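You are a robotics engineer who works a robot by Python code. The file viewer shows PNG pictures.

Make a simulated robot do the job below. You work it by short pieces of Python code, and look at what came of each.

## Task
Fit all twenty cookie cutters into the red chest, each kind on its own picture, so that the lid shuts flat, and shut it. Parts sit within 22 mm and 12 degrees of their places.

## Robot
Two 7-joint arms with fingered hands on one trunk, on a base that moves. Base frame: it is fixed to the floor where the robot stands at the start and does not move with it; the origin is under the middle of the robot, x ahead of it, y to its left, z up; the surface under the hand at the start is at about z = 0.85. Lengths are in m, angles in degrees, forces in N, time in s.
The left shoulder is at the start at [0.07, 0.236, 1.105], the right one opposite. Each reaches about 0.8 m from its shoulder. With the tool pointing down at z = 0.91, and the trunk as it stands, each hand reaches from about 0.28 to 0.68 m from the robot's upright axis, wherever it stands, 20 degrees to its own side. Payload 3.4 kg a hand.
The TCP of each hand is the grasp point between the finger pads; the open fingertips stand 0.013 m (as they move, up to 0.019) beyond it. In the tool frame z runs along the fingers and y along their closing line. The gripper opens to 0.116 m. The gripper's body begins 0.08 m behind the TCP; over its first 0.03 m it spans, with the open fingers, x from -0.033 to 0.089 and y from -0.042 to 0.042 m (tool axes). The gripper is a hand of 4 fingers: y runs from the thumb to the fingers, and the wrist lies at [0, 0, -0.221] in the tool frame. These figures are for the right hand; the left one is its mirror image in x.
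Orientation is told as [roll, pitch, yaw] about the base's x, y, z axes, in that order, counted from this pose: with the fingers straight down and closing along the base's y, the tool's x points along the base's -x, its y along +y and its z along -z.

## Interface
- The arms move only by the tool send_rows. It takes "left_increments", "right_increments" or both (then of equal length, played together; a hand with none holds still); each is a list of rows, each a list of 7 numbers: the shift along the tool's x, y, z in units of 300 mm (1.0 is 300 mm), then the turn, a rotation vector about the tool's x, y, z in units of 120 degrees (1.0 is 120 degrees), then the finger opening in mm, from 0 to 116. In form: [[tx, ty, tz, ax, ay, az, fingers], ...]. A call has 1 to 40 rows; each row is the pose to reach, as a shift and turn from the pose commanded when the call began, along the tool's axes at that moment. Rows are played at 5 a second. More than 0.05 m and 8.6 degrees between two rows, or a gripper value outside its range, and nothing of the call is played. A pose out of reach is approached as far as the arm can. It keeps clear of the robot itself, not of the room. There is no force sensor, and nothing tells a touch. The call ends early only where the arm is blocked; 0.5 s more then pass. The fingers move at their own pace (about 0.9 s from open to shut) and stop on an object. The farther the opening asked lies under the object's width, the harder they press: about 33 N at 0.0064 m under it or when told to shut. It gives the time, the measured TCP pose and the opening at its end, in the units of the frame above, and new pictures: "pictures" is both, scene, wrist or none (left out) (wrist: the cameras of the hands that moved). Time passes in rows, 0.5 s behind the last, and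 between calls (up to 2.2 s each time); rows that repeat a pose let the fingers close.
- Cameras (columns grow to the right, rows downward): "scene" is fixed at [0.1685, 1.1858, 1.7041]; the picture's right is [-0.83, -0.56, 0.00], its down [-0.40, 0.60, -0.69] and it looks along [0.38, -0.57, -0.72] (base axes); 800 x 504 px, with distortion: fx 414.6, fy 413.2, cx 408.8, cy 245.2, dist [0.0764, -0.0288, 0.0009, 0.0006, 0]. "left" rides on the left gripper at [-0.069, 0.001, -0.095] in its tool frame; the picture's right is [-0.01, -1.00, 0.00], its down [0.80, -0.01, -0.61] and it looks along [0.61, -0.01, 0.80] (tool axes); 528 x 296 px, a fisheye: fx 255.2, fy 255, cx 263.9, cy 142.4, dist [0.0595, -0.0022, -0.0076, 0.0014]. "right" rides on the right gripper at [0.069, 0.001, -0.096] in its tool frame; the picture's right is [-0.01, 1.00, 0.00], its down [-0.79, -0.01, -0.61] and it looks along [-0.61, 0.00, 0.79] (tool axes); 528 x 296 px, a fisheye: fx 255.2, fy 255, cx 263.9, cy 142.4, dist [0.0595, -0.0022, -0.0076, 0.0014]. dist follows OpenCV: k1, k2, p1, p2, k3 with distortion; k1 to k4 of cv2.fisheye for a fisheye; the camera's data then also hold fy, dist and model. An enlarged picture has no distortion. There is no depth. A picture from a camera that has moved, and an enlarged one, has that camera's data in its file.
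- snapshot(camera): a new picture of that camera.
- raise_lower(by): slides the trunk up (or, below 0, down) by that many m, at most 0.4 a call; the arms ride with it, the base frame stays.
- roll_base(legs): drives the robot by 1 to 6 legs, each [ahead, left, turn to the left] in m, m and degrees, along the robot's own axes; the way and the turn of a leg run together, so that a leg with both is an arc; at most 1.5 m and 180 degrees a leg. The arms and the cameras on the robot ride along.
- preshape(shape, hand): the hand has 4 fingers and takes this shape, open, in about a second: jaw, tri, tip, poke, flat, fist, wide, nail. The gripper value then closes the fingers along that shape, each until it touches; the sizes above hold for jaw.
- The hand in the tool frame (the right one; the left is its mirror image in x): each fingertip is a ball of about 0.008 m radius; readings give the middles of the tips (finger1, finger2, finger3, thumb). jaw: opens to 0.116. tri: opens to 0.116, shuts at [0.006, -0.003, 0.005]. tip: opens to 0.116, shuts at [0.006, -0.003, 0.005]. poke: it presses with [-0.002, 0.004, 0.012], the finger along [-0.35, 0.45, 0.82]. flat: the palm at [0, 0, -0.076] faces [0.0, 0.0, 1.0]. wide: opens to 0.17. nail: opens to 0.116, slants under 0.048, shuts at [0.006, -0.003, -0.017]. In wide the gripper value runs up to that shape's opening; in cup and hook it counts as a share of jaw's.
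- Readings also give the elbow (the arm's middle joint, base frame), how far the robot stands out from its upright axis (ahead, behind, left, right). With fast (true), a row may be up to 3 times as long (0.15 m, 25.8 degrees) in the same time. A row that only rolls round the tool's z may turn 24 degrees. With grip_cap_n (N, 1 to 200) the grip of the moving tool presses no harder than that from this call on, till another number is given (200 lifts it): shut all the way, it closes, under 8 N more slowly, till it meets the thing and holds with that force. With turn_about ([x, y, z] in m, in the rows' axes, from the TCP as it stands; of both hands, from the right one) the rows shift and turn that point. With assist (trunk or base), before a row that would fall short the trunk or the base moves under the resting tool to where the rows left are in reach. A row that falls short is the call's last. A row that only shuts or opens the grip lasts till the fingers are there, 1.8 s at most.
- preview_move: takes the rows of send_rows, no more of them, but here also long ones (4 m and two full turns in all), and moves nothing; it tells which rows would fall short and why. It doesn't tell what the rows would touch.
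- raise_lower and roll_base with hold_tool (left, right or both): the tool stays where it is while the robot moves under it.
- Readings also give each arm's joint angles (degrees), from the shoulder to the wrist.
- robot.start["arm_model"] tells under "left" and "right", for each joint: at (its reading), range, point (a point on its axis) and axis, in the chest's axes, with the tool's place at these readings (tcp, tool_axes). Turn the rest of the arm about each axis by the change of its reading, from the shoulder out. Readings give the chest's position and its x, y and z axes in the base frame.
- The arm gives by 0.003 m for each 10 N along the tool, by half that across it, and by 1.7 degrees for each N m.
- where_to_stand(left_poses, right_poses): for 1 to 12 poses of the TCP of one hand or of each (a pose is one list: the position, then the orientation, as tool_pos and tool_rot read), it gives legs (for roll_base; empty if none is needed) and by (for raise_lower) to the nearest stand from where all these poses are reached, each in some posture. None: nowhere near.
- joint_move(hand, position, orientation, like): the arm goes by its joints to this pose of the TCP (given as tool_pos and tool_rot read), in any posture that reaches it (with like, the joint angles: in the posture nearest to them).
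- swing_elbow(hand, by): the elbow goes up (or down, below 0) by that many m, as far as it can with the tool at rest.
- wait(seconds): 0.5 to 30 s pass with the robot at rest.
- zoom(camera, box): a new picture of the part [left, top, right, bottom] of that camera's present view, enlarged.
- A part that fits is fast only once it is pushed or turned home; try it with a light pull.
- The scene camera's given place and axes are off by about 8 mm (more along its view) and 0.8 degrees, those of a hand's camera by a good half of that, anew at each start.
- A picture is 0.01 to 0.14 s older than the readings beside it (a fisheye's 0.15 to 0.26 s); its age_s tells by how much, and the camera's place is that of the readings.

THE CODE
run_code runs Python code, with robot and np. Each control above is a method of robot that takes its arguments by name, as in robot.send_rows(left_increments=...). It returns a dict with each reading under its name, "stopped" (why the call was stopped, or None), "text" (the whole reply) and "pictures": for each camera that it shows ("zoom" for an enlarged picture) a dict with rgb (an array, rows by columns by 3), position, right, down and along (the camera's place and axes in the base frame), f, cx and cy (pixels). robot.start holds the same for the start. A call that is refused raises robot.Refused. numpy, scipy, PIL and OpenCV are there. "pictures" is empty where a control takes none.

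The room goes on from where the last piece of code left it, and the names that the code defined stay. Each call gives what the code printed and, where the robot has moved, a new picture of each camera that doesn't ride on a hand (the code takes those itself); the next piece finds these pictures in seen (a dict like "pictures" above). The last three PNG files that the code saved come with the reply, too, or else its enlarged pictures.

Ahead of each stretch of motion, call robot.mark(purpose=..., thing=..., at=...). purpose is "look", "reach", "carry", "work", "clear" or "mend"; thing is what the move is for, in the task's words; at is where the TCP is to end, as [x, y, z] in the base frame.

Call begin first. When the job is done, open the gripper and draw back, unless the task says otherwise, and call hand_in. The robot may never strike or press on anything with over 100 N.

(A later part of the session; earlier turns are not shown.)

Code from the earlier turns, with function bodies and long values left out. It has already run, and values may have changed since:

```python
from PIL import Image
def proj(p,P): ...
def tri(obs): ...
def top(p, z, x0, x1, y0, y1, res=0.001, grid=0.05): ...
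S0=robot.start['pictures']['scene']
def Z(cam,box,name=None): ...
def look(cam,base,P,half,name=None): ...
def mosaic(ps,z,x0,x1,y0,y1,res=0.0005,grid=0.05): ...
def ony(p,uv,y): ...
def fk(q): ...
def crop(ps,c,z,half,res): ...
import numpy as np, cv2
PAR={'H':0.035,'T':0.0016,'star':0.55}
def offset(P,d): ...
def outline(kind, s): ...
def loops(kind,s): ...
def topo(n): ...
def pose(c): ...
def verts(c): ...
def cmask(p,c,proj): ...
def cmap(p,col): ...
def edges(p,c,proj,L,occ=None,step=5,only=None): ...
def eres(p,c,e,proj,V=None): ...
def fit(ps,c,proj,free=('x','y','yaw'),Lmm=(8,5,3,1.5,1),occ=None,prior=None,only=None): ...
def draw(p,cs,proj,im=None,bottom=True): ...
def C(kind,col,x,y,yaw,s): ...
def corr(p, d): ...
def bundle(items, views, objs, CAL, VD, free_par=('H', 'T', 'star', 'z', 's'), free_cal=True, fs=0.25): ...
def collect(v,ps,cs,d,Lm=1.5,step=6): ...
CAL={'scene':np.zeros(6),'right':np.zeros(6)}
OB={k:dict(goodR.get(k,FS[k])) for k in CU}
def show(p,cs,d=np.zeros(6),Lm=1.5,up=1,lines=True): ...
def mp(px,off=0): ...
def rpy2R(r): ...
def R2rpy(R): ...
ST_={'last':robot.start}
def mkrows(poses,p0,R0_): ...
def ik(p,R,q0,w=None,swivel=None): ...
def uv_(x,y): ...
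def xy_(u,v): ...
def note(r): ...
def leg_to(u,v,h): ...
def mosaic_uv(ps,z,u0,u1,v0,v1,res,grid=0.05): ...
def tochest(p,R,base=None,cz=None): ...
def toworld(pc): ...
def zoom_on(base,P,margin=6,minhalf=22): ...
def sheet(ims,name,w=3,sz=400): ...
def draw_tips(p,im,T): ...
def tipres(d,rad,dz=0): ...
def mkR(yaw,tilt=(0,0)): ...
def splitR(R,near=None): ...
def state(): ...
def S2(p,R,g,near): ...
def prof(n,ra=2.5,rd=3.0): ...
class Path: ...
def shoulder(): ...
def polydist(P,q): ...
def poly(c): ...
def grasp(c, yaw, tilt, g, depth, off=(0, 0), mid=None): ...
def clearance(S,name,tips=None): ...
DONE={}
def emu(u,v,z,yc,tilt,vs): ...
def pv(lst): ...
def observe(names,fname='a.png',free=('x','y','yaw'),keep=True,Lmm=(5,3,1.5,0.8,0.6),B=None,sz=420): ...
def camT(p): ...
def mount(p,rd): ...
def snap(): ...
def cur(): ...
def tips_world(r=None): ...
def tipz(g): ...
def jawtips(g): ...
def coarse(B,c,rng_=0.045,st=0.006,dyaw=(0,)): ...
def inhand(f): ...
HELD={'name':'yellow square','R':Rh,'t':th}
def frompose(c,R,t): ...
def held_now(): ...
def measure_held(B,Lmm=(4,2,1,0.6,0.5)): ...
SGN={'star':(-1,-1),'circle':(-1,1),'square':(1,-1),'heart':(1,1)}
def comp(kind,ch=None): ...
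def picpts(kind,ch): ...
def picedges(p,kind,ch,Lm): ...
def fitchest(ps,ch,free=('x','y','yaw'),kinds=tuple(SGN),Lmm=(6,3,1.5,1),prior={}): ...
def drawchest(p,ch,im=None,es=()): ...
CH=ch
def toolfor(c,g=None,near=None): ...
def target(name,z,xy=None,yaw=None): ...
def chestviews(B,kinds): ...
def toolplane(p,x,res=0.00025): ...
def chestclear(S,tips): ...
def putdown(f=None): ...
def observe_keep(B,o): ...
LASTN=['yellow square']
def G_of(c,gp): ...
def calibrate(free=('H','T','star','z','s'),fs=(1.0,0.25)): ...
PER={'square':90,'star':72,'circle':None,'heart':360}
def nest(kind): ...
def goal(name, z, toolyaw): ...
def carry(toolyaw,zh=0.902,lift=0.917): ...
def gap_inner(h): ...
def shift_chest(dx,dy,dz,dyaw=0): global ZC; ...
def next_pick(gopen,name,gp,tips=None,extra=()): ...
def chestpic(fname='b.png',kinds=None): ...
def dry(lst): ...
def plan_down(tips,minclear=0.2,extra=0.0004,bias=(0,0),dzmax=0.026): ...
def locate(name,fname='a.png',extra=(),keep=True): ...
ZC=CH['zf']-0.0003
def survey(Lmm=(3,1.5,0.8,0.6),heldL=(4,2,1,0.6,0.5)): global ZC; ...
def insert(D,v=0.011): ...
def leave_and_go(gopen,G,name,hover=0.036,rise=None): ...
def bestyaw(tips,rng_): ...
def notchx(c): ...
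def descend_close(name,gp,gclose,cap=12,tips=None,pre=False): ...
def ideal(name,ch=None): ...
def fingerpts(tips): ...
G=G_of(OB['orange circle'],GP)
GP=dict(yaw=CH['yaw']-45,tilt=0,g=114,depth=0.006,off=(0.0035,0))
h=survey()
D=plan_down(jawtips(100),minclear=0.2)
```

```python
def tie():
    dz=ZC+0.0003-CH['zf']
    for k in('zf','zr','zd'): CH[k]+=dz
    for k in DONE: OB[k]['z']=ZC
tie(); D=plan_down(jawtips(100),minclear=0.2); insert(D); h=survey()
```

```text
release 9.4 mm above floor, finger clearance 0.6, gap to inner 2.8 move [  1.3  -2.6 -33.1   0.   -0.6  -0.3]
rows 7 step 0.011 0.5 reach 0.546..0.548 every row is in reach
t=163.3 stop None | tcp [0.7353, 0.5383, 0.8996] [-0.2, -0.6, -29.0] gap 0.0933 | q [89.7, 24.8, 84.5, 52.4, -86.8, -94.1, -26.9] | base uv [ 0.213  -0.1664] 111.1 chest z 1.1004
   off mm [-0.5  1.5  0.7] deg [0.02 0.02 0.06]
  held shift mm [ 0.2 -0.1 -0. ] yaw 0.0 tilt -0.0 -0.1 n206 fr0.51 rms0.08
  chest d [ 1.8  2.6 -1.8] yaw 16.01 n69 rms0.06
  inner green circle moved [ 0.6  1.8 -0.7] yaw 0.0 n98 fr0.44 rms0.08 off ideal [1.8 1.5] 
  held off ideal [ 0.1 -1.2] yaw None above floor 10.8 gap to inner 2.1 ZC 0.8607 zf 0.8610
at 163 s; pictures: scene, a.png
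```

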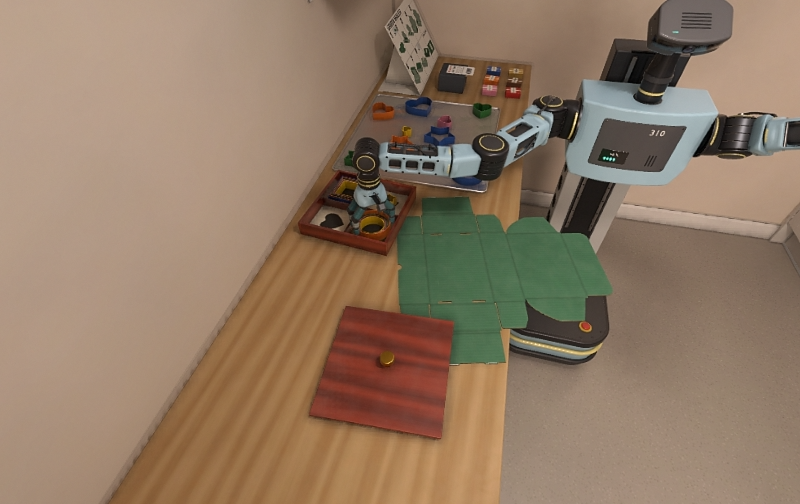

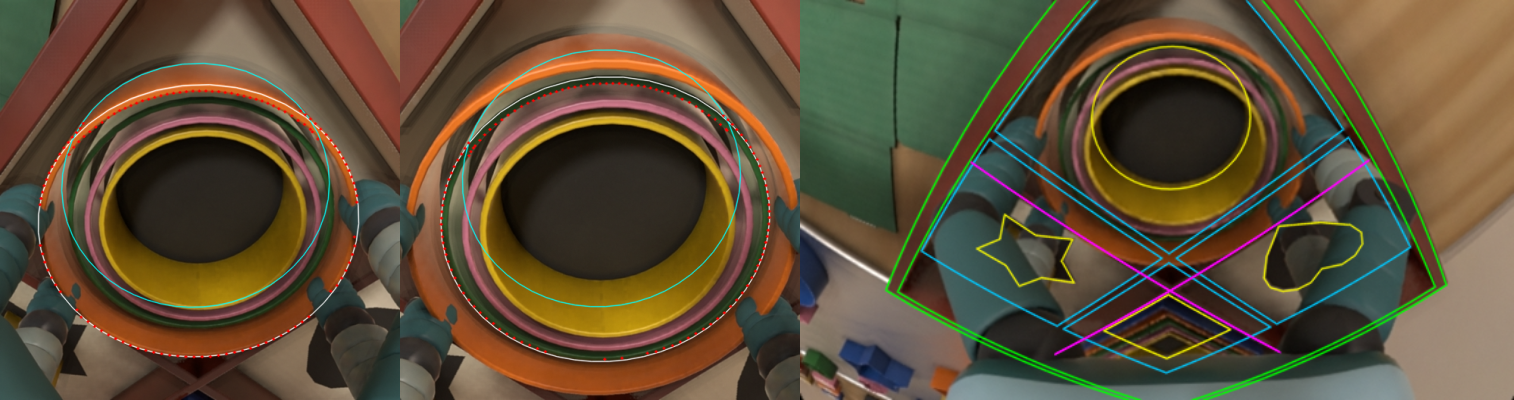

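```python
c=OB['yellow heart']; GP=dict(dyaw=-180,tilt=-8,g=48,depth=0.0115,off=(0.019-0.3*c['s'],0))
f=next_pick(100,'yellow heart',GP,extra=('orange star',)); chestpic()
if f['frac']>0.4 and not f.get('moved'): h=descend_close('yellow heart',GP,30,cap=10)
```

```text
own [5.0, 24.0, 24.0, 5.0] other (27.4, 'orange star') depth [ 8.9 14.1 14.1  8.9]
rows 19 step 0.040 0.7 reach 0.468..0.547 every row is in reach
t=168.0 stop None | tcp [0.9732, 0.0415, 0.9154] [0.0, 7.7, -24.4] gap 0.049 | q [103.4, 90.0, 67.8, 49.4, -84.7, -104.6, -93.6] | base uv [ 0.2129 -0.1664] 111.1 chest z 1.0996
   off mm [ 1.1 -2.1  2.7] deg [-0.02 -0.12 -0.27]
  yellow heart   d= -0.7  -0.1   0.6 yaw  -0.2 n 251 fr0.63 rms0.07
  orange star    d= -0.6  -0.2  -0.0 yaw  -0.1 n 185 fr0.51 rms0.04
 own [5.0, 24.0, 24.0, 5.0] other (27.4, 'orange star') depth [ 8.9 14.1 14.1  8.9]
rows 8 step 0.010 0.0 reach 0.544..0.545 every row is in reach
t=171.2 stop None | tcp [0.9727, 0.0456, 0.8774] [0.1, 7.7, -24.4] gap 0.0298 | q [108.2, 88.8, 73.1, 50.3, -91.4, -97.1, -93.6] | base uv [ 0.213  -0.1664] 111.1 chest z 1.0996
   off mm [1.3 2.2 0.1] deg [ 0.22 -0.06 -0.3 ]
  tips [[0.019, 0.0251, 0.0053], [-0.0191, 0.0176, 0.0027], [-0.0191, -0.0176, 0.0031], [0.0188, -0.0237, 0.0048]]
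  held shift mm [0.6 1.7 0.7] yaw -0.5 tilt -0.0 0.9 n249 fr0.63 rms0.07
  in hand [12.281  -0.4235 24.1673]
at 171 s; pictures: scene, b.png, a.png
```

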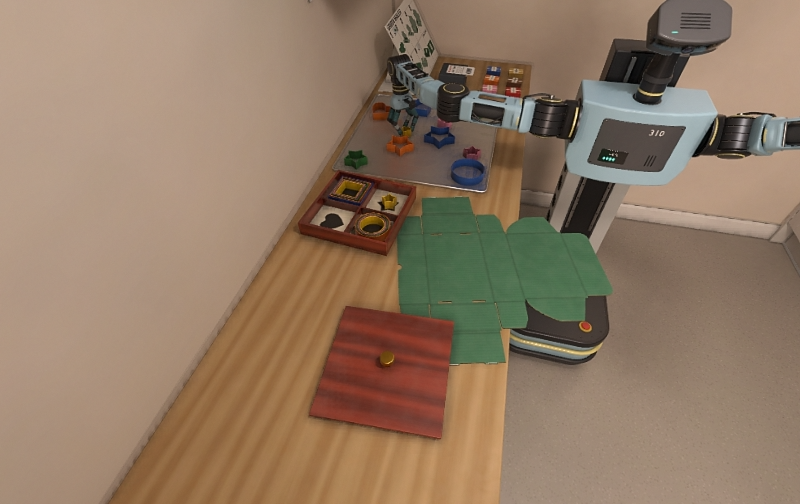

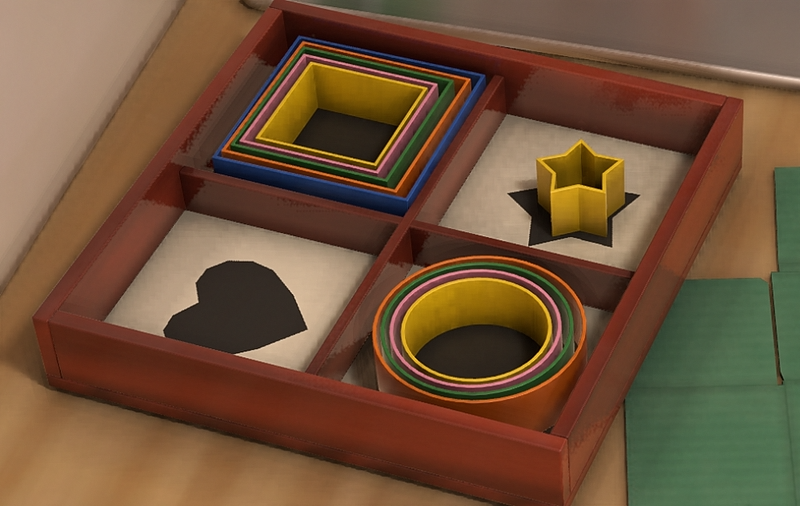

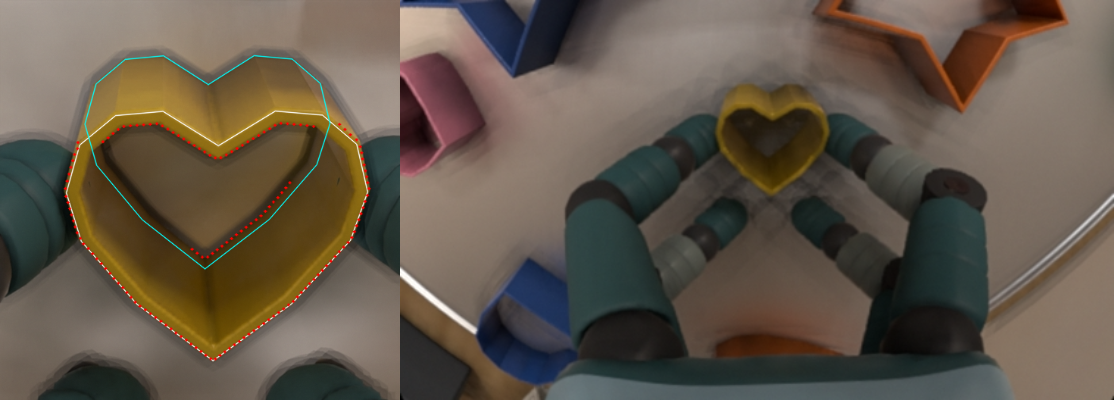

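```python
robot.mark(purpose='carry',thing='yellow heart cookie cutter',at=[*ideal('yellow heart').tolist(),0.885])
Path().z(state()[2]+0.917-held_now()['z'],v=0.025).go()
leg=leg_to(0.210,-0.066,111.3); print(leg); r=note(robot.roll_base(legs=[leg])); print(uv_(*shoulder()[:2]))
B=snap(); h,p=measure_held(B)
assert h['frac']>0.3 and r['stopped'] is None
carry(CH['yaw']-180); h=survey(); D=plan_down(jawtips(42),minclear=0.6)
```

```text
rows 5 step 0.022 0.0 reach 0.545..0.548 every row is in reach
t=172.8 stop None | tcp [0.9725, 0.046, 0.9376] [0.1, 7.7, -24.4] gap 0.0314 | q [100.6, 90.7, 64.8, 48.3, -80.2, -108.7, -92.6] | base uv [ 0.213  -0.1664] 111.1 chest z 1.0996
   off mm [-0.9  1.1 -1.7] deg [ 0.06 -0.05 -0.08]
[0.1004, 0.0032, 0.2]
t=174.9 stop None | tcp [0.9313, 0.1421, 0.9377] [0.0, 7.9, -24.1] gap 0.0291 | q [100.6, 90.6, 64.8, 48.5, -80.3, -108.7, -92.7] | base uv [ 0.2119 -0.0678] 111.3 chest z 1.0997
[0.447  0.0003]
  held shift mm [-2.   0.8  1. ] yaw -0.0 tilt 0.6 2.5 n212 fr0.54 rms0.05
rows 23 step 0.023 7.4 reach 0.510..0.571 every row is in reach
t=180.2 stop None | tcp [0.8372, 0.5718, 0.9256] [0.1, 5.2, -163.3] gap 0.0293 | q [94.6, 49.7, 79.4, 32.7, -86.7, -91.1, 102.1] | base uv [ 0.2119 -0.0678] 111.3 chest z 1.0985
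   off mm [-0.9  1.7  1.6] deg [0.09 0.35 0.23]
  held shift mm [1.  0.5 0.4] yaw -0.1 tilt 1.0 0.6 n181 fr0.46 rms0.06
  chest d [-0.4  2.7 -0.7] yaw 16.03 n115 rms0.10
  held off ideal [ 1.9 -0.2] yaw 0.0 above floor 43.4 gap to inner 99.0 ZC 0.8600 zf 0.8603
  release 0.4 mm above floor, finger clearance 13.4, gap to inner 99.0 move [ -2.2   0.6 -43.1   0.   -1.   -0.6]
at 180 s; pictures: scene, a.png
```

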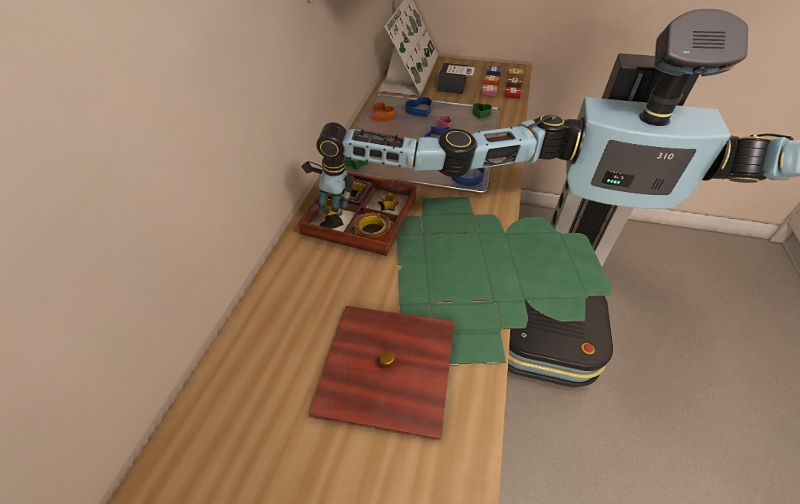

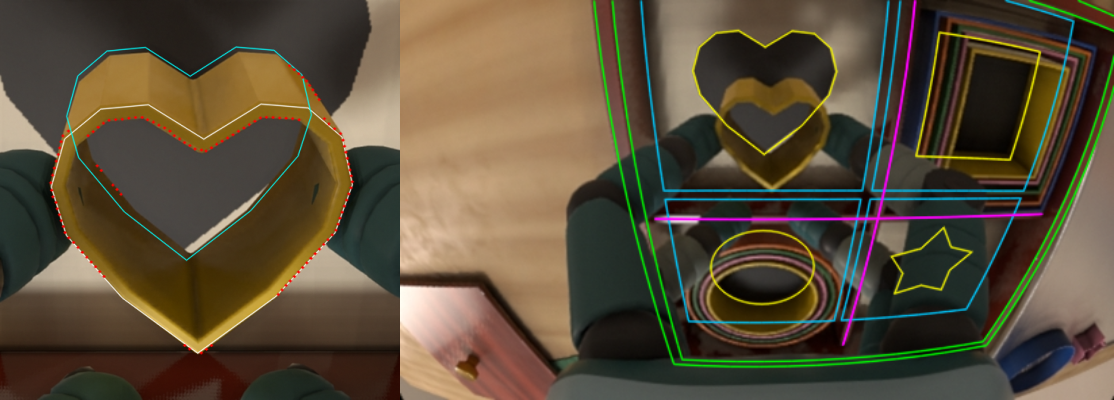

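```python
insert(D); h=survey()
assert abs(h['z']-ZC)<0.004 and np.linalg.norm(np.array([h['x'],h['y']])-ideal('yellow heart'))<0.003
c=OB['pink heart']; GP=dict(dyaw=0,tilt=9,g=67,depth=0.0115,off=(-0.019+0.3*c['s'],0))
f=next_pick(44,'pink heart',GP); chestpic()
```

```text
rows 7 step 0.010 0.3 reach 0.569..0.571 every row is in reach
t=182.2 stop None | tcp [0.8369, 0.5712, 0.884] [1.4, 5.5, -163.1] gap 0.0305 | q [87.1, 48.3, 84.1, 34.6, -84.7, -87.7, 102.0] | base uv [ 0.2119 -0.0678] 111.3 chest z 1.0985
   off mm [ 0.6 -1.5  2. ] deg [-0.02 -0.07  0.05]
  held shift mm [ 0.1 -0.3 -0.1] yaw 0.3 tilt -0.0 -0.5 n308 fr0.79 rms0.05
  chest d [-0.8 -0.6  0.5] yaw 15.88 n101 rms0.10
  held off ideal [ 0.  -0.6] yaw 0.5 above floor 1.7 gap to inner 99.0 ZC 0.8604 zf 0.8607
 own [22.2, 4.9, 4.9, 22.2] other (5.5, 'blue star') depth [14.5  8.5  8.5 14.5]
rows 23 step 0.042 1.9 reach 0.459..0.571 every row is in reach
t=187.8 stop None | tcp [0.8806, -0.0828, 0.9145] [0.2, -9.0, -137.7] gap 0.0656 | q [94.9, 108.5, 75.0, 53.2, -91.5, -96.7, -3.0] | base uv [ 0.2119 -0.0678] 111.3 chest z 1.0994
   off mm [-2.7 -1.1  1.8] deg [-0.31 -0.11 -0.1 ]
  pink heart     d= -0.4   0.1   0.4 yaw   0.0 n 229 fr0.58 rms0.08
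at 188 s; pictures: scene, a.png, b.png
```

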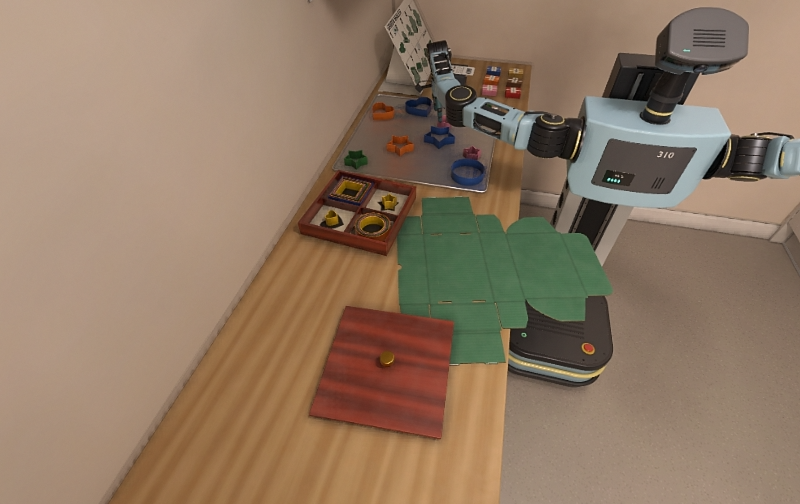

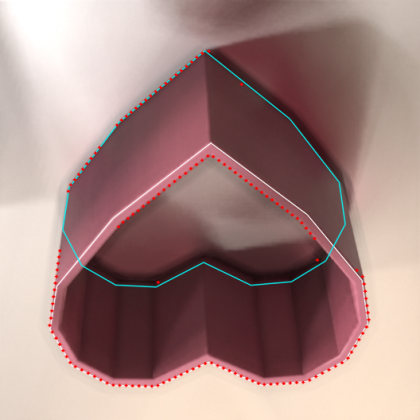

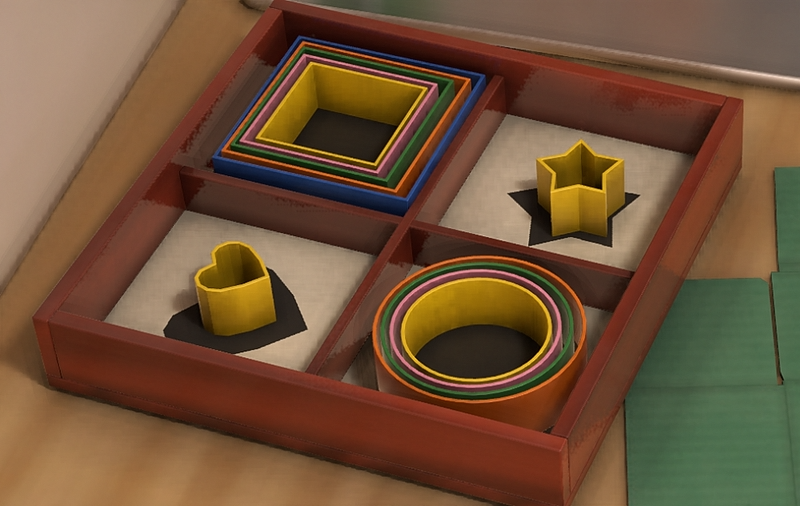

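```python
P_=outline('heart',1.); L_=np.linalg.norm(np.roll(P_,-1,0)-P_,axis=1); COMH=(((P_+np.roll(P_,-1,0))/2)[:,0]*L_).sum()/L_.sum(); print('com',COMH)
GP['off']=(-0.019+0.24*c['s'],0)
h=descend_close('pink heart',GP,48,cap=12)
assert h['frac']>0.3 and abs(h['rx'])+abs(h['ry'])<4 and ST_['last']['right_finger_gap']>0.04
carry(CH['yaw']); h=survey(); D=plan_down(jawtips(61),minclear=0.6)
```

```text
com 0.16131284258501696
 own [23.3, 5.3, 5.3, 23.3] other (5.2, 'blue star') depth [14.5  8.5  8.5 14.5]
rows 8 step 0.010 0.1 reach 0.539..0.540 every row is in reach
t=191.6 stop None | tcp [0.8834, -0.081, 0.876] [-0.2, -9.1, -137.0] gap 0.0488 | q [99.8, 108.7, 75.9, 52.0, -93.6, -91.8, -1.9] | base uv [ 0.2119 -0.0678] 111.3 chest z 1.0994
   off mm [-0.7 -0.6 -1. ] deg [0.33 0.04 0.17]
  tips [[0.0184, 0.032, 0.0056], [-0.0193, 0.0336, 0.0048], [-0.0189, -0.0339, 0.0054], [0.0196, -0.0316, 0.0053]]
  held shift mm [-0.6  0.8  0.4] yaw 0.2 tilt 0.2 -0.4 n195 fr0.53 rms0.03
  in hand [-9.1314 -0.6497 23.4158]
rows 29 step 0.032 7.4 reach 0.454..0.562 every row is in reach
t=198.6 stop None | tcp [0.8403, 0.5735, 0.9226] [-0.7, -9.4, 15.7] gap 0.0483 | q [91.5, 44.8, 79.7, 40.8, -86.0, -87.6, -79.5] | base uv [ 0.2119 -0.0678] 111.3 chest z 1.1015
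   off mm [-0.4 -1.2 -1. ] deg [-0.22 -0.36 -0.09]
  held shift mm [0.7 0.6 0.4] yaw 0.1 tilt -0.3 -0.7 n338 fr0.93 rms0.05
  chest d [ 2.5 -2.5  0.1] yaw 15.99 n153 rms0.11
  inner yellow heart moved [-2.4 -0.5  4.1] yaw 0.2 n120 fr0.88 rms0.02 off ideal [-2.4 -1.1] 
  held off ideal [-1.3  1.7] yaw -0.3 above floor 36.6 gap to inner 1.9 ZC 0.8646 zf 0.8609
  release 0.4 mm above floor, finger clearance 8.2, gap to inner 4.2 move [ -0.1  -2.7 -36.    0.2   0.4   0.7]
at 199 s; pictures: scene, a.png
```

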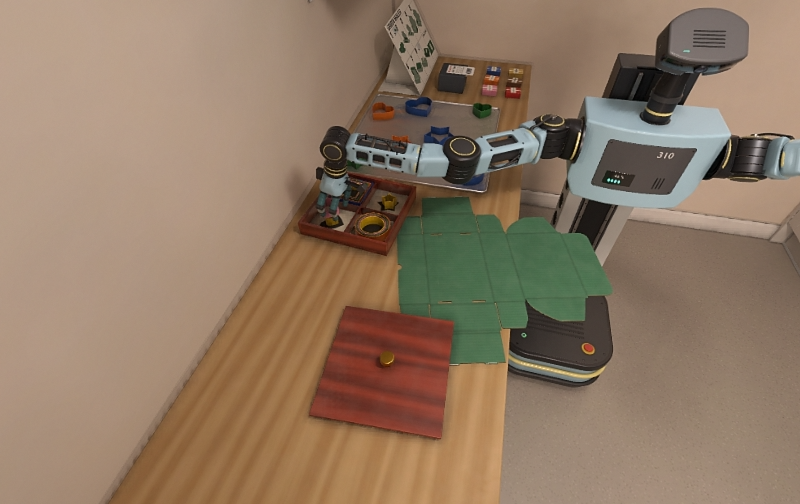

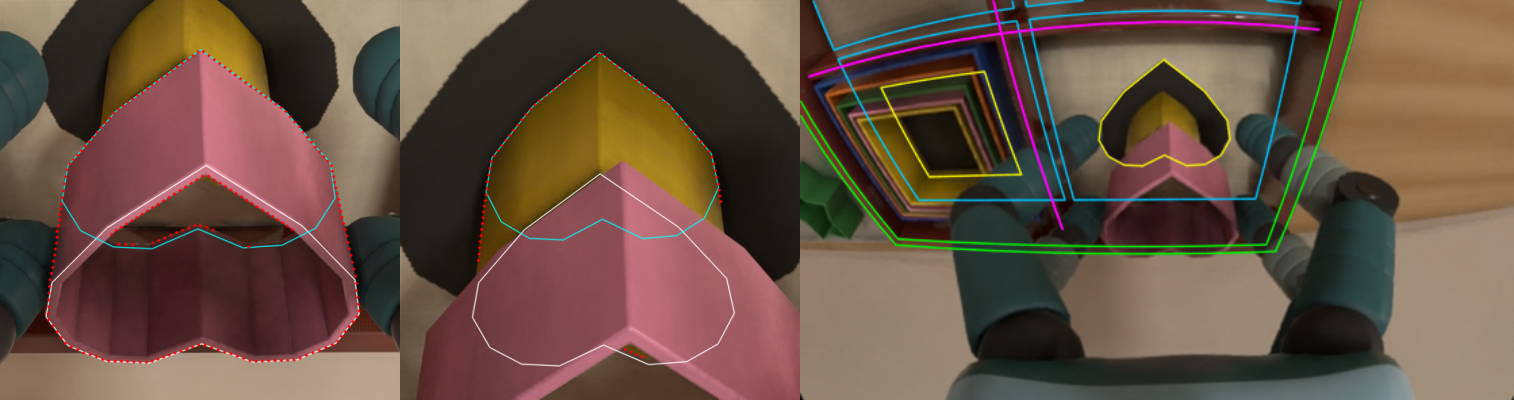

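```python
def survey(Lmm=(3,1.5,0.8,0.6),heldL=(4,2,1,0.6,0.5)):
    global ZC
    name=HELD['name']; kind=OB[name]['kind']; B=snap(); h,p=measure_held(B,heldL); ims=[show(p,[h],CAL['right'],Lm=0.6)]
    ks=[k for k in SGN if len(nest(k))<(2 if k in('square','circle') else 3)]; okc=False
    if ks:
        ps=chestviews(B,ks); ch,es=fitchest(ps,CH,('x','y','yaw','zf'),kinds=ks,Lmm=(5,3,1.5,1),prior={'x':.1,'y':.1,'yaw':.5,'zf':.2})
        d=np.array([ch[k]-CH[k] for k in('x','y','zf')]); print('  chest d',(d*1e3).round(1),'yaw %.2f n%d rms%.2f'%(ch['yaw'],ch['n'],ch['rms']))
        if ch['n']>80 and ch['rms']<0.2 and np.abs(d).max()<0.006: shift_chest(*d,ch['yaw']-CH['yaw']); okc=True; ZC=CH['zf']-0.0002; tie()
    for k in nest(kind)[-1:]:
        c=OB[k]; q=zoom_on(B,verts(c),margin=10); qc=corr(q,CAL['right']); occ=cv2.dilate(cmask(qc,h,proj),np.ones((7,7),np.uint8))
        f=fit([qc],c,proj,('x','y','yaw') if okc else ('x','y','z','yaw'),Lmm=Lmm,occ=[occ],prior={'x':.1,'y':.1,'yaw':.1,'z':.5})
        good=f['n']>50 and f['frac']>0.27
        print('  inner %s moved'%k,(np.array([f[a]-c[a] for a in 'xyz'])*1e3).round(1),'yaw %.1f n%d fr%.2f rms%.2f'%(f['yaw']-c['yaw'],f['n'],f['frac'],f['rms']),'off ideal',((np.array([f['x'],f['y']])-ideal(k))*1e3).round(1),'' if good else 'NOT USED')
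        if good:
            if not okc: shift_chest(*[f[a]-c[a] for a in 'xyz'])
            OB[k]=f; ZC=f['z']; tie()
        ST_['inner_ok']=good
        ims.append(show(q,[f],CAL['right'],Lm=0.6))
    e=np.array([h['x'],h['y']])-ideal(name); per=PER[kind]
    print('  held off ideal',(e*1e3).round(1),'yaw',None if per is None else round((h['yaw']-CH['yaw']+per/2)%per-per/2,1),'above floor %.1f'%((h['z']-ZC)*1e3),'gap to inner %.1f'%gap_inner(h),'ZC %.4f'%ZC)
    ims=[cv2.resize(i,(400,400),interpolation=cv2.INTER_AREA) for i in ims]+[cv2.resize(drawchest(corr(B,CAL['right']),CH),(714,400))]
    Image.fromarray(np.hstack(ims)).save('a.png'); return h
OB['yellow heart'].update(s=0.0188,x=OB['yellow heart']['x']+0.0024,y=OB['yellow heart']['y']+0.0005)
h=survey(); D=plan_down(jawtips(61),minclear=0.6)
assert ST_['inner_ok']
insert(D); h=survey()
```

```text
held shift mm [ 0.2  0.1 -0.2] yaw 0.0 tilt -0.3 -0.7 n317 fr0.86 rms0.05
  chest d [ 0. -0.  0.] yaw 16.03 n150 rms0.11
  inner yellow heart moved [-0.   0.2  0. ] yaw -0.2 n99 fr0.76 rms0.03 off ideal [-0.  -0.4] 
  held off ideal [-1.1  1.8] yaw -0.3 above floor 40.3 gap to inner 3.1 ZC 0.8607
  release 0.4 mm above floor, finger clearance 7.1, gap to inner 4.5 move [  1.4  -1.9 -39.7   0.2   0.3   0.8]
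rows 8 step 0.010 0.6 reach 0.561..0.562 every row is in reach
t=200.3 stop None | tcp [0.8423, 0.5731, 0.8837] [0.1, -9.2, 15.8] gap 0.0483 | q [85.9, 44.7, 84.7, 41.6, -83.3, -84.2, -80.4] | base uv [ 0.2119 -0.0678] 111.3 chest z 1.1015
   off mm [-0.   1.4  1.1] deg [-0.08  0.38 -0.34]
  held shift mm [-0.1 -0.1  0.3] yaw 0.0 tilt 0.2 -0.1 n273 fr0.74 rms0.03
  chest d [-1.2  1.8 -1.5] yaw 16.07 n149 rms0.11
  inner yellow heart moved [0. 0. 0.] yaw 0.0 n0 fr0.00 rms9.00 off ideal [-0.  -0.4] NOT USED
  held off ideal [0.  0.7] yaw 0.1 above floor 2.7 gap to inner 3.9 ZC 0.8593
at 200 s; pictures: scene, a.png
```

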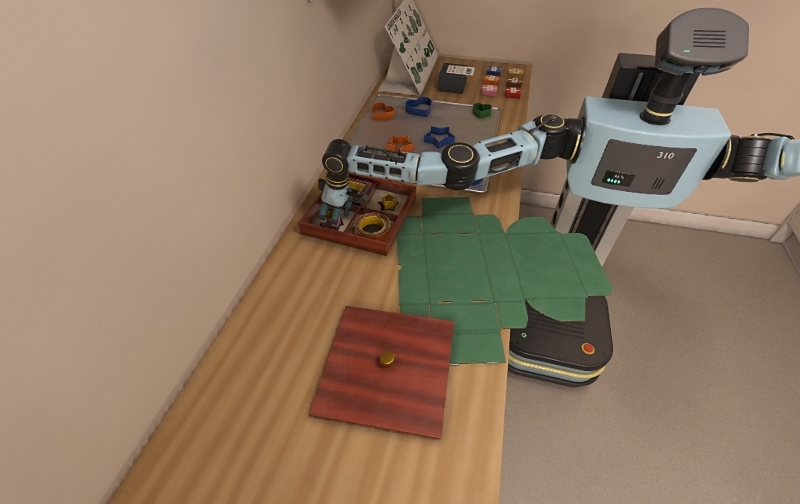

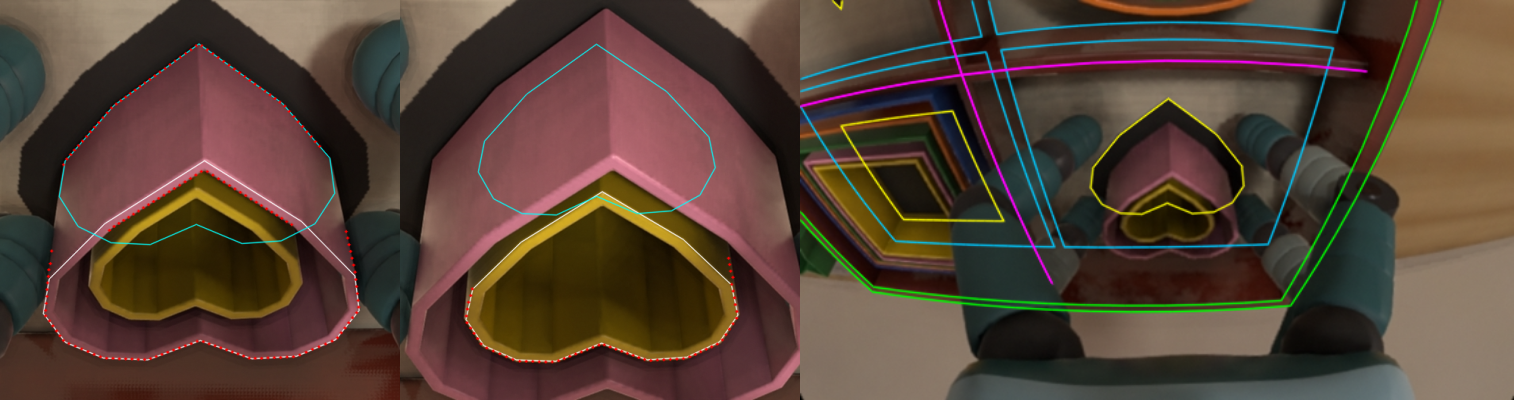

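```python
c=OB['green heart']; GP=dict(dyaw=0,tilt=9,g=84,depth=0.0102,off=(-0.019+0.22*c['s'],0))
f=next_pick(62,'green heart',GP); chestpic()
if f['frac']>0.4 and not f.get('moved'): h=descend_close('green heart',GP,66,cap=12)
```

```text
own [22.4, 4.9, 4.9, 22.4] other (144.8, 'blue heart') depth [13.2  7.2  7.2 13.2]
rows 27 step 0.042 4.4 reach 0.384..0.562 every row is in reach
t=207.7 stop None | tcp [0.7954, -0.2435, 0.9154] [-0.2, -9.1, -70.6] gap 0.0837 | q [94.2, 125.9, 75.1, 59.7, -81.7, -89.5, -92.6] | base uv [ 0.2119 -0.0678] 111.3 chest z 1.0986
   off mm [ 0.6 -2.2  1.4] deg [-0.04 -0.16  0.16]
  green heart    d= -0.3   3.2  -0.0 yaw   0.2 n 262 fr0.60 rms0.04
 own [22.4, 4.9, 4.9, 22.4] other (141.9, 'blue star') depth [13.2  7.2  7.2 13.2]
rows 8 step 0.010 0.1 reach 0.519..0.524 every row is in reach
t=210.8 stop None | tcp [0.7946, -0.2386, 0.8779] [-0.2, -9.1, -70.6] gap 0.0675 | q [98.8, 124.4, 75.5, 61.9, -81.8, -85.0, -93.3] | base uv [ 0.2119 -0.0678] 111.3 chest z 1.0986
   off mm [ 0.1 -0.5 -0. ] deg [-0.23 -0.17  0.19]
  tips [[0.0186, 0.0419, 0.0048], [-0.0184, 0.0435, 0.0058], [-0.0192, -0.0428, 0.0052], [0.0196, -0.0416, 0.0048]]
  held shift mm [ 0.6 -3.6  1.5] yaw 0.1 tilt -0.0 0.0 n238 fr0.60 rms0.03
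  in hand [-9.9712 -0.5831 24.8796]
at 211 s; pictures: scene, b.png, a.png
```

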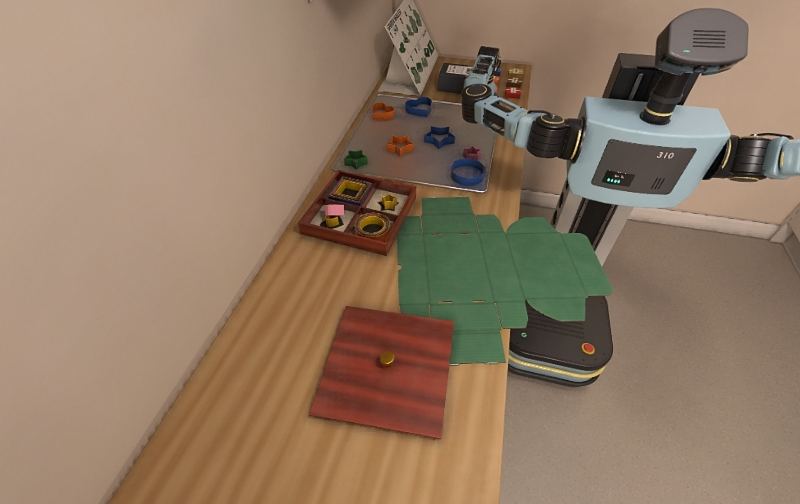

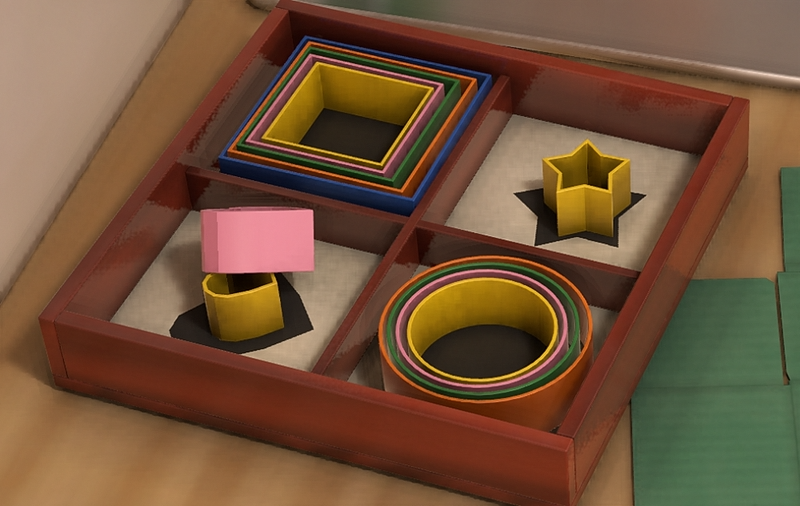

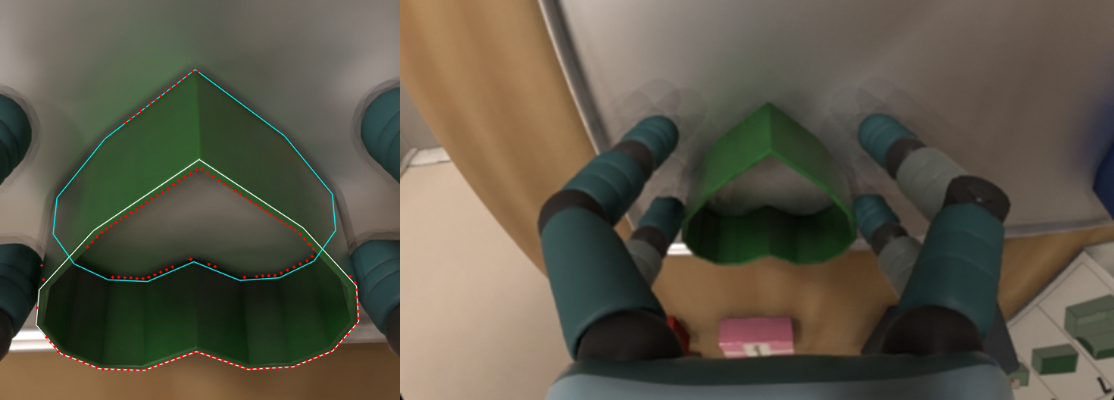

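```python
pz=corr(look('scene',S0,[*comp('heart'),0.885],(34,22)),CAL['scene'])
best=None
for rx in (25,40,55):
  for dv in (-0.005,-0.015,-0.025):
    for dz in (0.015,0.025,0.035):
        xy=comp('heart')+xy_(-0.002,dv); a=np.radians(CH['yaw']+12)
        c0=dict(OB['pink heart'],x=xy[0],y=xy[1],z=ZC+dz,rx=rx*np.cos(a),ry=rx*np.sin(a))
        cm=cmap(pz,'pink'); m=cmask(pz,c0,proj); s=(m*(cm-0.4)).sum()
        if best is None or s>best[0]: best=(s,c0)
fp=fit([pz],best[1],proj,('x','y','z','yaw','rx','ry'),Lmm=(12,8,5,3,2,1),prior={'z':0.2}); fy=fit([pz],OB['yellow heart'],proj,Lmm=(8,5,3,2,1))
print(fp); print(fy,OB['yellow heart'])
Image.fromarray(np.hstack([pz['rgb'],show(pz,[fp,fy],Lm=1)])).save('a.png')
```

```text
{'kind': 'heart', 'col': 'pink', 'x': 0.8578909761434653, 'y': 0.5567367731267431, 'z': 0.8744325763050572, 'yaw': 11.79013659277496, 's': 0.028277404196575182, 'n': 122, 'rms': 0.05930760334013127, 'frac': 0.9838709677419355, 'rx': 31.08301256398856, 'ry': 21.94017263958629}
{'kind': 'heart', 'col': 'yellow', 'x': 0.8527430090635658, 'y': 0.577528697046941, 'z': 0.8592799700948968, 'yaw': 15.203793576846477, 's': 0.0188, 'n': 67, 'rms': 0.037898984745085976, 'frac': 0.638095238095238, 'rx': 0, 'ry': 0} {'kind': 'heart', 'col': 'yellow', 'x': 0.8537400090018369, 'y': 0.5763370988705898, 'z': 0.8592799700948968, 'yaw': 16.536530013413515, 's': 0.0188, 'n': 99, 'rms': 0.028698746296674054, 'frac': 0.7615384615384615, 'rx': 0, 'ry': 0}
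at 211 s; pictures: a.png
```

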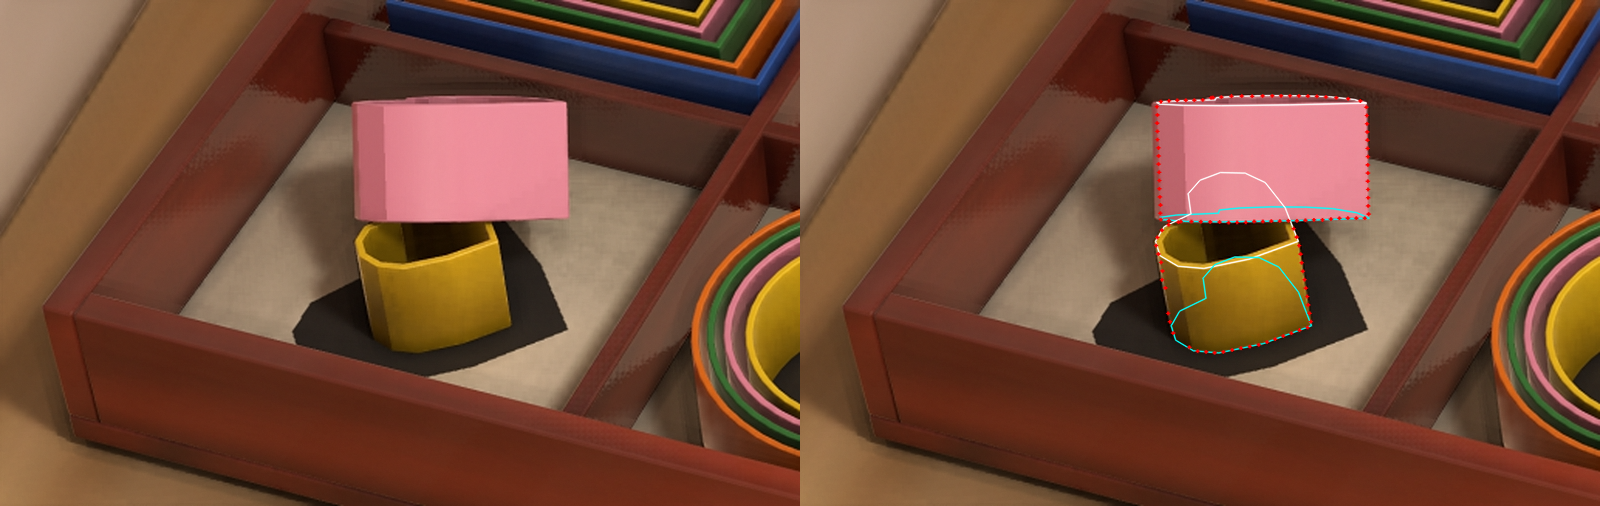

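```python
V=verts(fp); dzz=ZC-V[:,2].min(); ray=np.array([fp['x'],fp['y'],fp['z']])-pz['position']; sft=ray*dzz/ray[2]
fp.update(x=fp['x']+sft[0],y=fp['y']+sft[1],z=fp['z']+sft[2]); print(sft*1e3,uv_(fp['x'],fp['y'])-uv_(*comp('heart')),verts(fp)[:,2].max())
def dist_cutter(c,X):
    R,t=pose(c); L=(X-t)@R; P=outline(c['kind'],c['s']); out=[]
    for q in L: out.append(np.hypot(max(0,polydist(P,q[:2])),max(0,q[2]-PAR['H'],-q[2])))
    return (np.array(out)-0.0075)*1e3
def reach(S): return np.linalg.norm(S[:3]-0.221*mkR(S[3],S[4:6])[:,2]-shoulder())
def relgrip(c,ang,lat,ty,tx,depth,g):
    # rear pair pinches along heart direction ang, at lateral lat (in s); ty, tx: lean about the closing axis / across it
    a=np.radians(ang); cd=np.array([np.cos(a),np.sin(a)]); l=np.array([-cd[1],cd[0]]); P=outline('heart',c['s']); ts=np.linspace(-0.08,0.08,321)
    ins=[t for t in ts if polydist(P,lat*c['s']*l+t*cd)<0.0075]; m=lat*c['s']*l+cd*(ins[0]+ins[-1])/2; w=(ins[-1]-ins[0])*1e3-15
    Rl=mkR(ang-90,-ty*cd+tx*l); return Rl,np.r_[m,PAR['H']-depth]-Rl@[-0.019,0,0.005],w
def place_rel(c,Rl,tl,g,near): R,t=pose(c); return S2(t+R@tl,R@Rl,g,near)
tg=dict(OB['pink heart'],x=ideal('pink heart')[0],y=ideal('pink heart')[1],z=ZC+0.002,yaw=CH['yaw'],rx=0,ry=0)
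for ang,lat in ((40,0.05),(28,0.2)):
  for ty in (0,8,14):
    for tx in (-6,-10,-14):
        Rl,tl,w=relgrip(fp,ang,lat,ty,tx,0.012,0); A=place_rel(fp,Rl,tl,w+10,-40); Bq=place_rel(tg,Rl,tl,w+8,-40)
        FA=A[:3]+fingerpts(jawtips(w+10))@mkR(A[3],A[4:6]).T; FB=Bq[:3]+jawtips(w+8)@mkR(Bq[3],Bq[4:6]).T
        print(ang,ty,tx,'w%.0f'%w,'reach %.3f %.3f'%(reach(A),reach(Bq)),'pick chest %.1f yel %.1f sq %.1f'%(chestclear(A,jawtips(w+10)),dist_cutter(OB['yellow heart'],FA).min(),dist_cutter(OB['blue square'],FA).min()),'own',dist_cutter(fp,FA).reshape(4,-1).min(1).round(0),'place chest %.1f'%chestclear(Bq,jawtips(w+8)),'z',((FB[:,2]-ZC)*1e3).round(0))
```

```text
[-3.3825  3.1095  4.0681] [-0.0073 -0.0158] 0.9163659811314445
40 0 -6 w50 reach 0.569 0.581 pick chest 5.3 yel 16.3 sq 11.6 own [22.  4.  4. 18.] place chest -6.4 z [24. 24. 16. 16.]
40 0 -10 w50 reach 0.554 0.566 pick chest 4.2 yel 17.8 sq 10.3 own [22.  4.  4. 18.] place chest -5.5 z [26. 26. 13. 13.]
40 0 -14 w50 reach 0.540 0.551 pick chest 3.2 yel 19.2 sq 9.2 own [22.  3.  4. 18.] place chest -4.7 z [29. 29. 11. 11.]
40 8 -6 w50 reach 0.557 0.577 pick chest 6.8 yel 16.3 sq 14.4 own [22.  4.  4. 17.] place chest -8.0 z [18. 23. 16. 11.]
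40 8 -10 w50 reach 0.543 0.561 pick chest 5.8 yel 17.7 sq 13.3 own [22.  4.  4. 17.] place chest -8.0 z [21. 26. 13.  8.]
40 8 -14 w50 reach 0.528 0.546 pick chest 5.0 yel 19.2 sq 12.1 own [22.  3.  4. 16.] place chest -7.0 z [23. 29. 11.  6.]
40 14 -6 w50 reach 0.550 0.574 pick chest 7.7 yel 16.3 sq 16.2 own [22.  4.  4. 16.] place chest -8.0 z [14. 23. 16.  7.]
40 14 -10 w50 reach 0.535 0.559 pick chest 7.0 yel 17.7 sq 15.3 own [22.  4.  4. 16.] place chest -8.0 z [17. 26. 13.  4.]
40 14 -14 w50 reach 0.521 0.544 pick chest 6.1 yel 19.2 sq 14.2 own [22.  3.  4. 15.] place chest -8.0 z [19. 28. 11.  2.]
28 0 -6 w52 reach 0.570 0.585 pick chest 15.6 yel 17.0 sq 23.2 own [24.  5.  4. 26.] place chest -6.8 z [24. 24. 16. 16.]
28 0 -10 w52 reach 0.554 0.569 pick chest 15.4 yel 18.4 sq 22.4 own [24.  4.  4. 26.] place chest -6.0 z [26. 26. 13. 13.]
28 0 -14 w52 reach 0.539 0.553 pick chest 14.8 yel 19.7 sq 21.6 own [23.  4.  4. 25.] place chest -6.1 z [29. 29. 11. 11.]
28 8 -6 w52 reach 0.565 0.587 pick chest 16.3 yel 17.0 sq 25.9 own [24.  5.  4. 25.] place chest -8.0 z [18. 24. 16. 10.]
28 8 -10 w52 reach 0.550 0.571 pick chest 16.5 yel 18.4 sq 25.4 own [24.  4.  4. 25.] place chest -8.0 z [21. 26. 13.  8.]
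28 8 -14 w52 reach 0.535 0.556 pick chest 14.9 yel 19.7 sq 24.8 own [24.  4.  4. 24.] place chest -8.0 z [24. 29. 11.  5.]
28 14 -6 w52 reach 0.563 0.589 pick chest 16.5 yel 17.0 sq 27.6 own [24.  5.  5. 24.] place chest -8.0 z [14. 24. 16.  7.]
28 14 -10 w52 reach 0.548 0.574 pick chest 14.6 yel 18.4 sq 27.3 own [24.  4.  4. 23.] place chest -8.0 z [17. 26. 13.  4.]
28 14 -14 w52 reach 0.533 0.559 pick chest 13.0 yel 19.7 sq 26.9 own [24.  4.  4. 23.] place chest -8.0 z [20. 29. 11.  2.]
at 211 s; pictures: none, as the robot has not moved
```

```python
res=[]
for ang,lat in ((40,0.0),(48,-0.02),(55,-0.04),(62,-0.05)):
  for ty in (-16,-10,-5,0,5):
    for tx in (-4,-8,-12):
      for dep in (0.009,0.011):
        Rl,tl,w=relgrip(fp,ang,lat,ty,tx,dep,0); A=place_rel(fp,Rl,tl,w+10,-40); Bq=place_rel(tg,Rl,tl,w+10,-40)
        FA=A[:3]+fingerpts(jawtips(w+10))@mkR(A[3],A[4:6]).T; FB=Bq[:3]+jawtips(w+10)@mkR(Bq[3],Bq[4:6]).T; zs=(FB[:,2]-ZC-0.002)*1e3
        m=min(chestclear(A,jawtips(w+10)),dist_cutter(OB['blue square'],FA).min(),chestclear(Bq,jawtips(w+10))+2)
        if max(reach(A),reach(Bq))<0.572 and zs[1:3].max()<24.5: res.append((round(m,1),ang,ty,tx,dep,round(reach(A),3),round(reach(Bq),3),round(chestclear(A,jawtips(w+10)),1),round(chestclear(Bq,jawtips(w+10)),1),zs.round(0),np.linalg.norm(A[4:6]).round(0)))
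for r_ in sorted(res,key=lambda r:-r[0])[:12]: print(r_)
```

```text
(-5.1, 40, 5, -8, 0.011, 0.554, 0.571, 4.7, -7.1, array([21., 24., 13., 10.]), 37.0)
(-5.5, 55, 5, -8, 0.011, 0.55, 0.564, -4.5, -7.5, array([21., 24., 13., 10.]), 39.0)
(-5.6, 48, 5, -8, 0.011, 0.552, 0.566, -0.5, -7.6, array([21., 24., 13., 10.]), 38.0)
(-8.0, 62, 0, -8, 0.011, 0.562, 0.572, -8.0, -4.4, array([24., 24., 13., 13.]), 43.0)
(-8.0, 62, 5, -8, 0.011, 0.548, 0.561, -8.0, -5.9, array([21., 24., 13., 10.]), 40.0)
at 211 s; pictures: none, as the robot has not moved
```

```python
for ang,lat in ((32,0.1),(40,0.0),(46,-0.02)):
  for ty in (-12,-6,0):
    for tx in (-10,-13):
        Rl,tl,w=relgrip(fp,ang,lat,ty,tx,0.0125,0); A=place_rel(fp,Rl,tl,w+10,-40)
        for dz in np.arange(0.001,0.03,0.001):
            Bq=place_rel(dict(tg,z=ZC+dz),Rl,tl,w+9,-40)
            if chestclear(Bq,jawtips(w+9))>0: break
        FA=A[:3]+fingerpts(jawtips(w+10))@mkR(A[3],A[4:6]).T; FB=Bq[:3]+jawtips(w+9)@mkR(Bq[3],Bq[4:6]).T
        print(ang,ty,tx,'reach %.3f %.3f'%(reach(A),reach(Bq)),'pick chest %.1f sq %.1f'%(chestclear(A,jawtips(w+10)),dist_cutter(OB['blue square'],FA).min()),'release %.0f'%(dz*1e3),'z',((FB[:,2]-ZC-dz)*1e3).round(0),'tilt',np.linalg.norm(A[4:6]).round(0),A[3].round(0))
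```

```text
32 -12 -10 reach 0.568 0.572 pick chest 7.3 sq 11.9 release 13 z [32. 24. 11. 19.] tilt 52.0 -49.0
32 -12 -13 reach 0.557 0.560 pick chest 6.5 sq 11.5 release 10 z [33. 26.  9. 17.] tilt 53.0 -50.0
32 -6 -10 reach 0.561 0.570 pick chest 8.8 sq 14.4 release 17 z [28. 24. 11. 15.] tilt 46.0 -49.0
32 -6 -13 reach 0.550 0.558 pick chest 8.1 sq 13.9 release 15 z [30. 26.  9. 13.] tilt 47.0 -50.0
32 0 -10 reach 0.554 0.568 pick chest 10.2 sq 16.9 release 22 z [24. 24. 11. 11.] tilt 41.0 -50.0
32 0 -13 reach 0.543 0.557 pick chest 9.7 sq 16.2 release 20 z [26. 26.  9.  9.] tilt 42.0 -51.0
40 -12 -10 reach 0.575 0.578 pick chest 0.3 sq 4.3 release 12 z [31. 24. 11. 19.] tilt 53.0 -40.0
40 -12 -13 reach 0.565 0.566 pick chest -0.7 sq 3.9 release 9 z [33. 25.  9. 17.] tilt 54.0 -42.0
40 -6 -10 reach 0.565 0.572 pick chest 1.6 sq 6.7 release 17 z [28. 24. 11. 15.] tilt 47.0 -41.0
40 -6 -13 reach 0.554 0.560 pick chest 0.8 sq 6.0 release 14 z [29. 26.  9. 13.] tilt 49.0 -42.0
40 0 -10 reach 0.555 0.567 pick chest 2.9 sq 9.0 release 21 z [24. 24. 11. 11.] tilt 42.0 -42.0
40 0 -13 reach 0.544 0.555 pick chest 2.3 sq 8.2 release 19 z [26. 26.  9.  9.] tilt 43.0 -43.0
46 -12 -10 reach 0.580 0.582 pick chest -3.7 sq 0.0 release 12 z [32. 24. 11. 19.] tilt 53.0 -34.0
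46 -12 -13 reach 0.570 0.571 pick chest -4.6 sq -0.3 release 10 z [33. 26.  9. 17.] tilt 55.0 -35.0
46 -6 -10 reach 0.567 0.573 pick chest -2.5 sq 2.2 release 17 z [28. 24. 11. 15.] tilt 48.0 -35.0
46 -6 -13 reach 0.557 0.562 pick chest -3.2 sq 1.5 release 15 z [30. 26.  9. 13.] tilt 49.0 -36.0
46 0 -10 reach 0.555 0.566 pick chest -1.3 sq 4.4 release 21 z [24. 24. 11. 11.] tilt 43.0 -35.0
46 0 -13 reach 0.545 0.555 pick chest -1.9 sq 3.5 release 19 z [26. 26.  9.  9.] tilt 44.0 -36.0
at 211 s; pictures: none, as the robot has not moved
```

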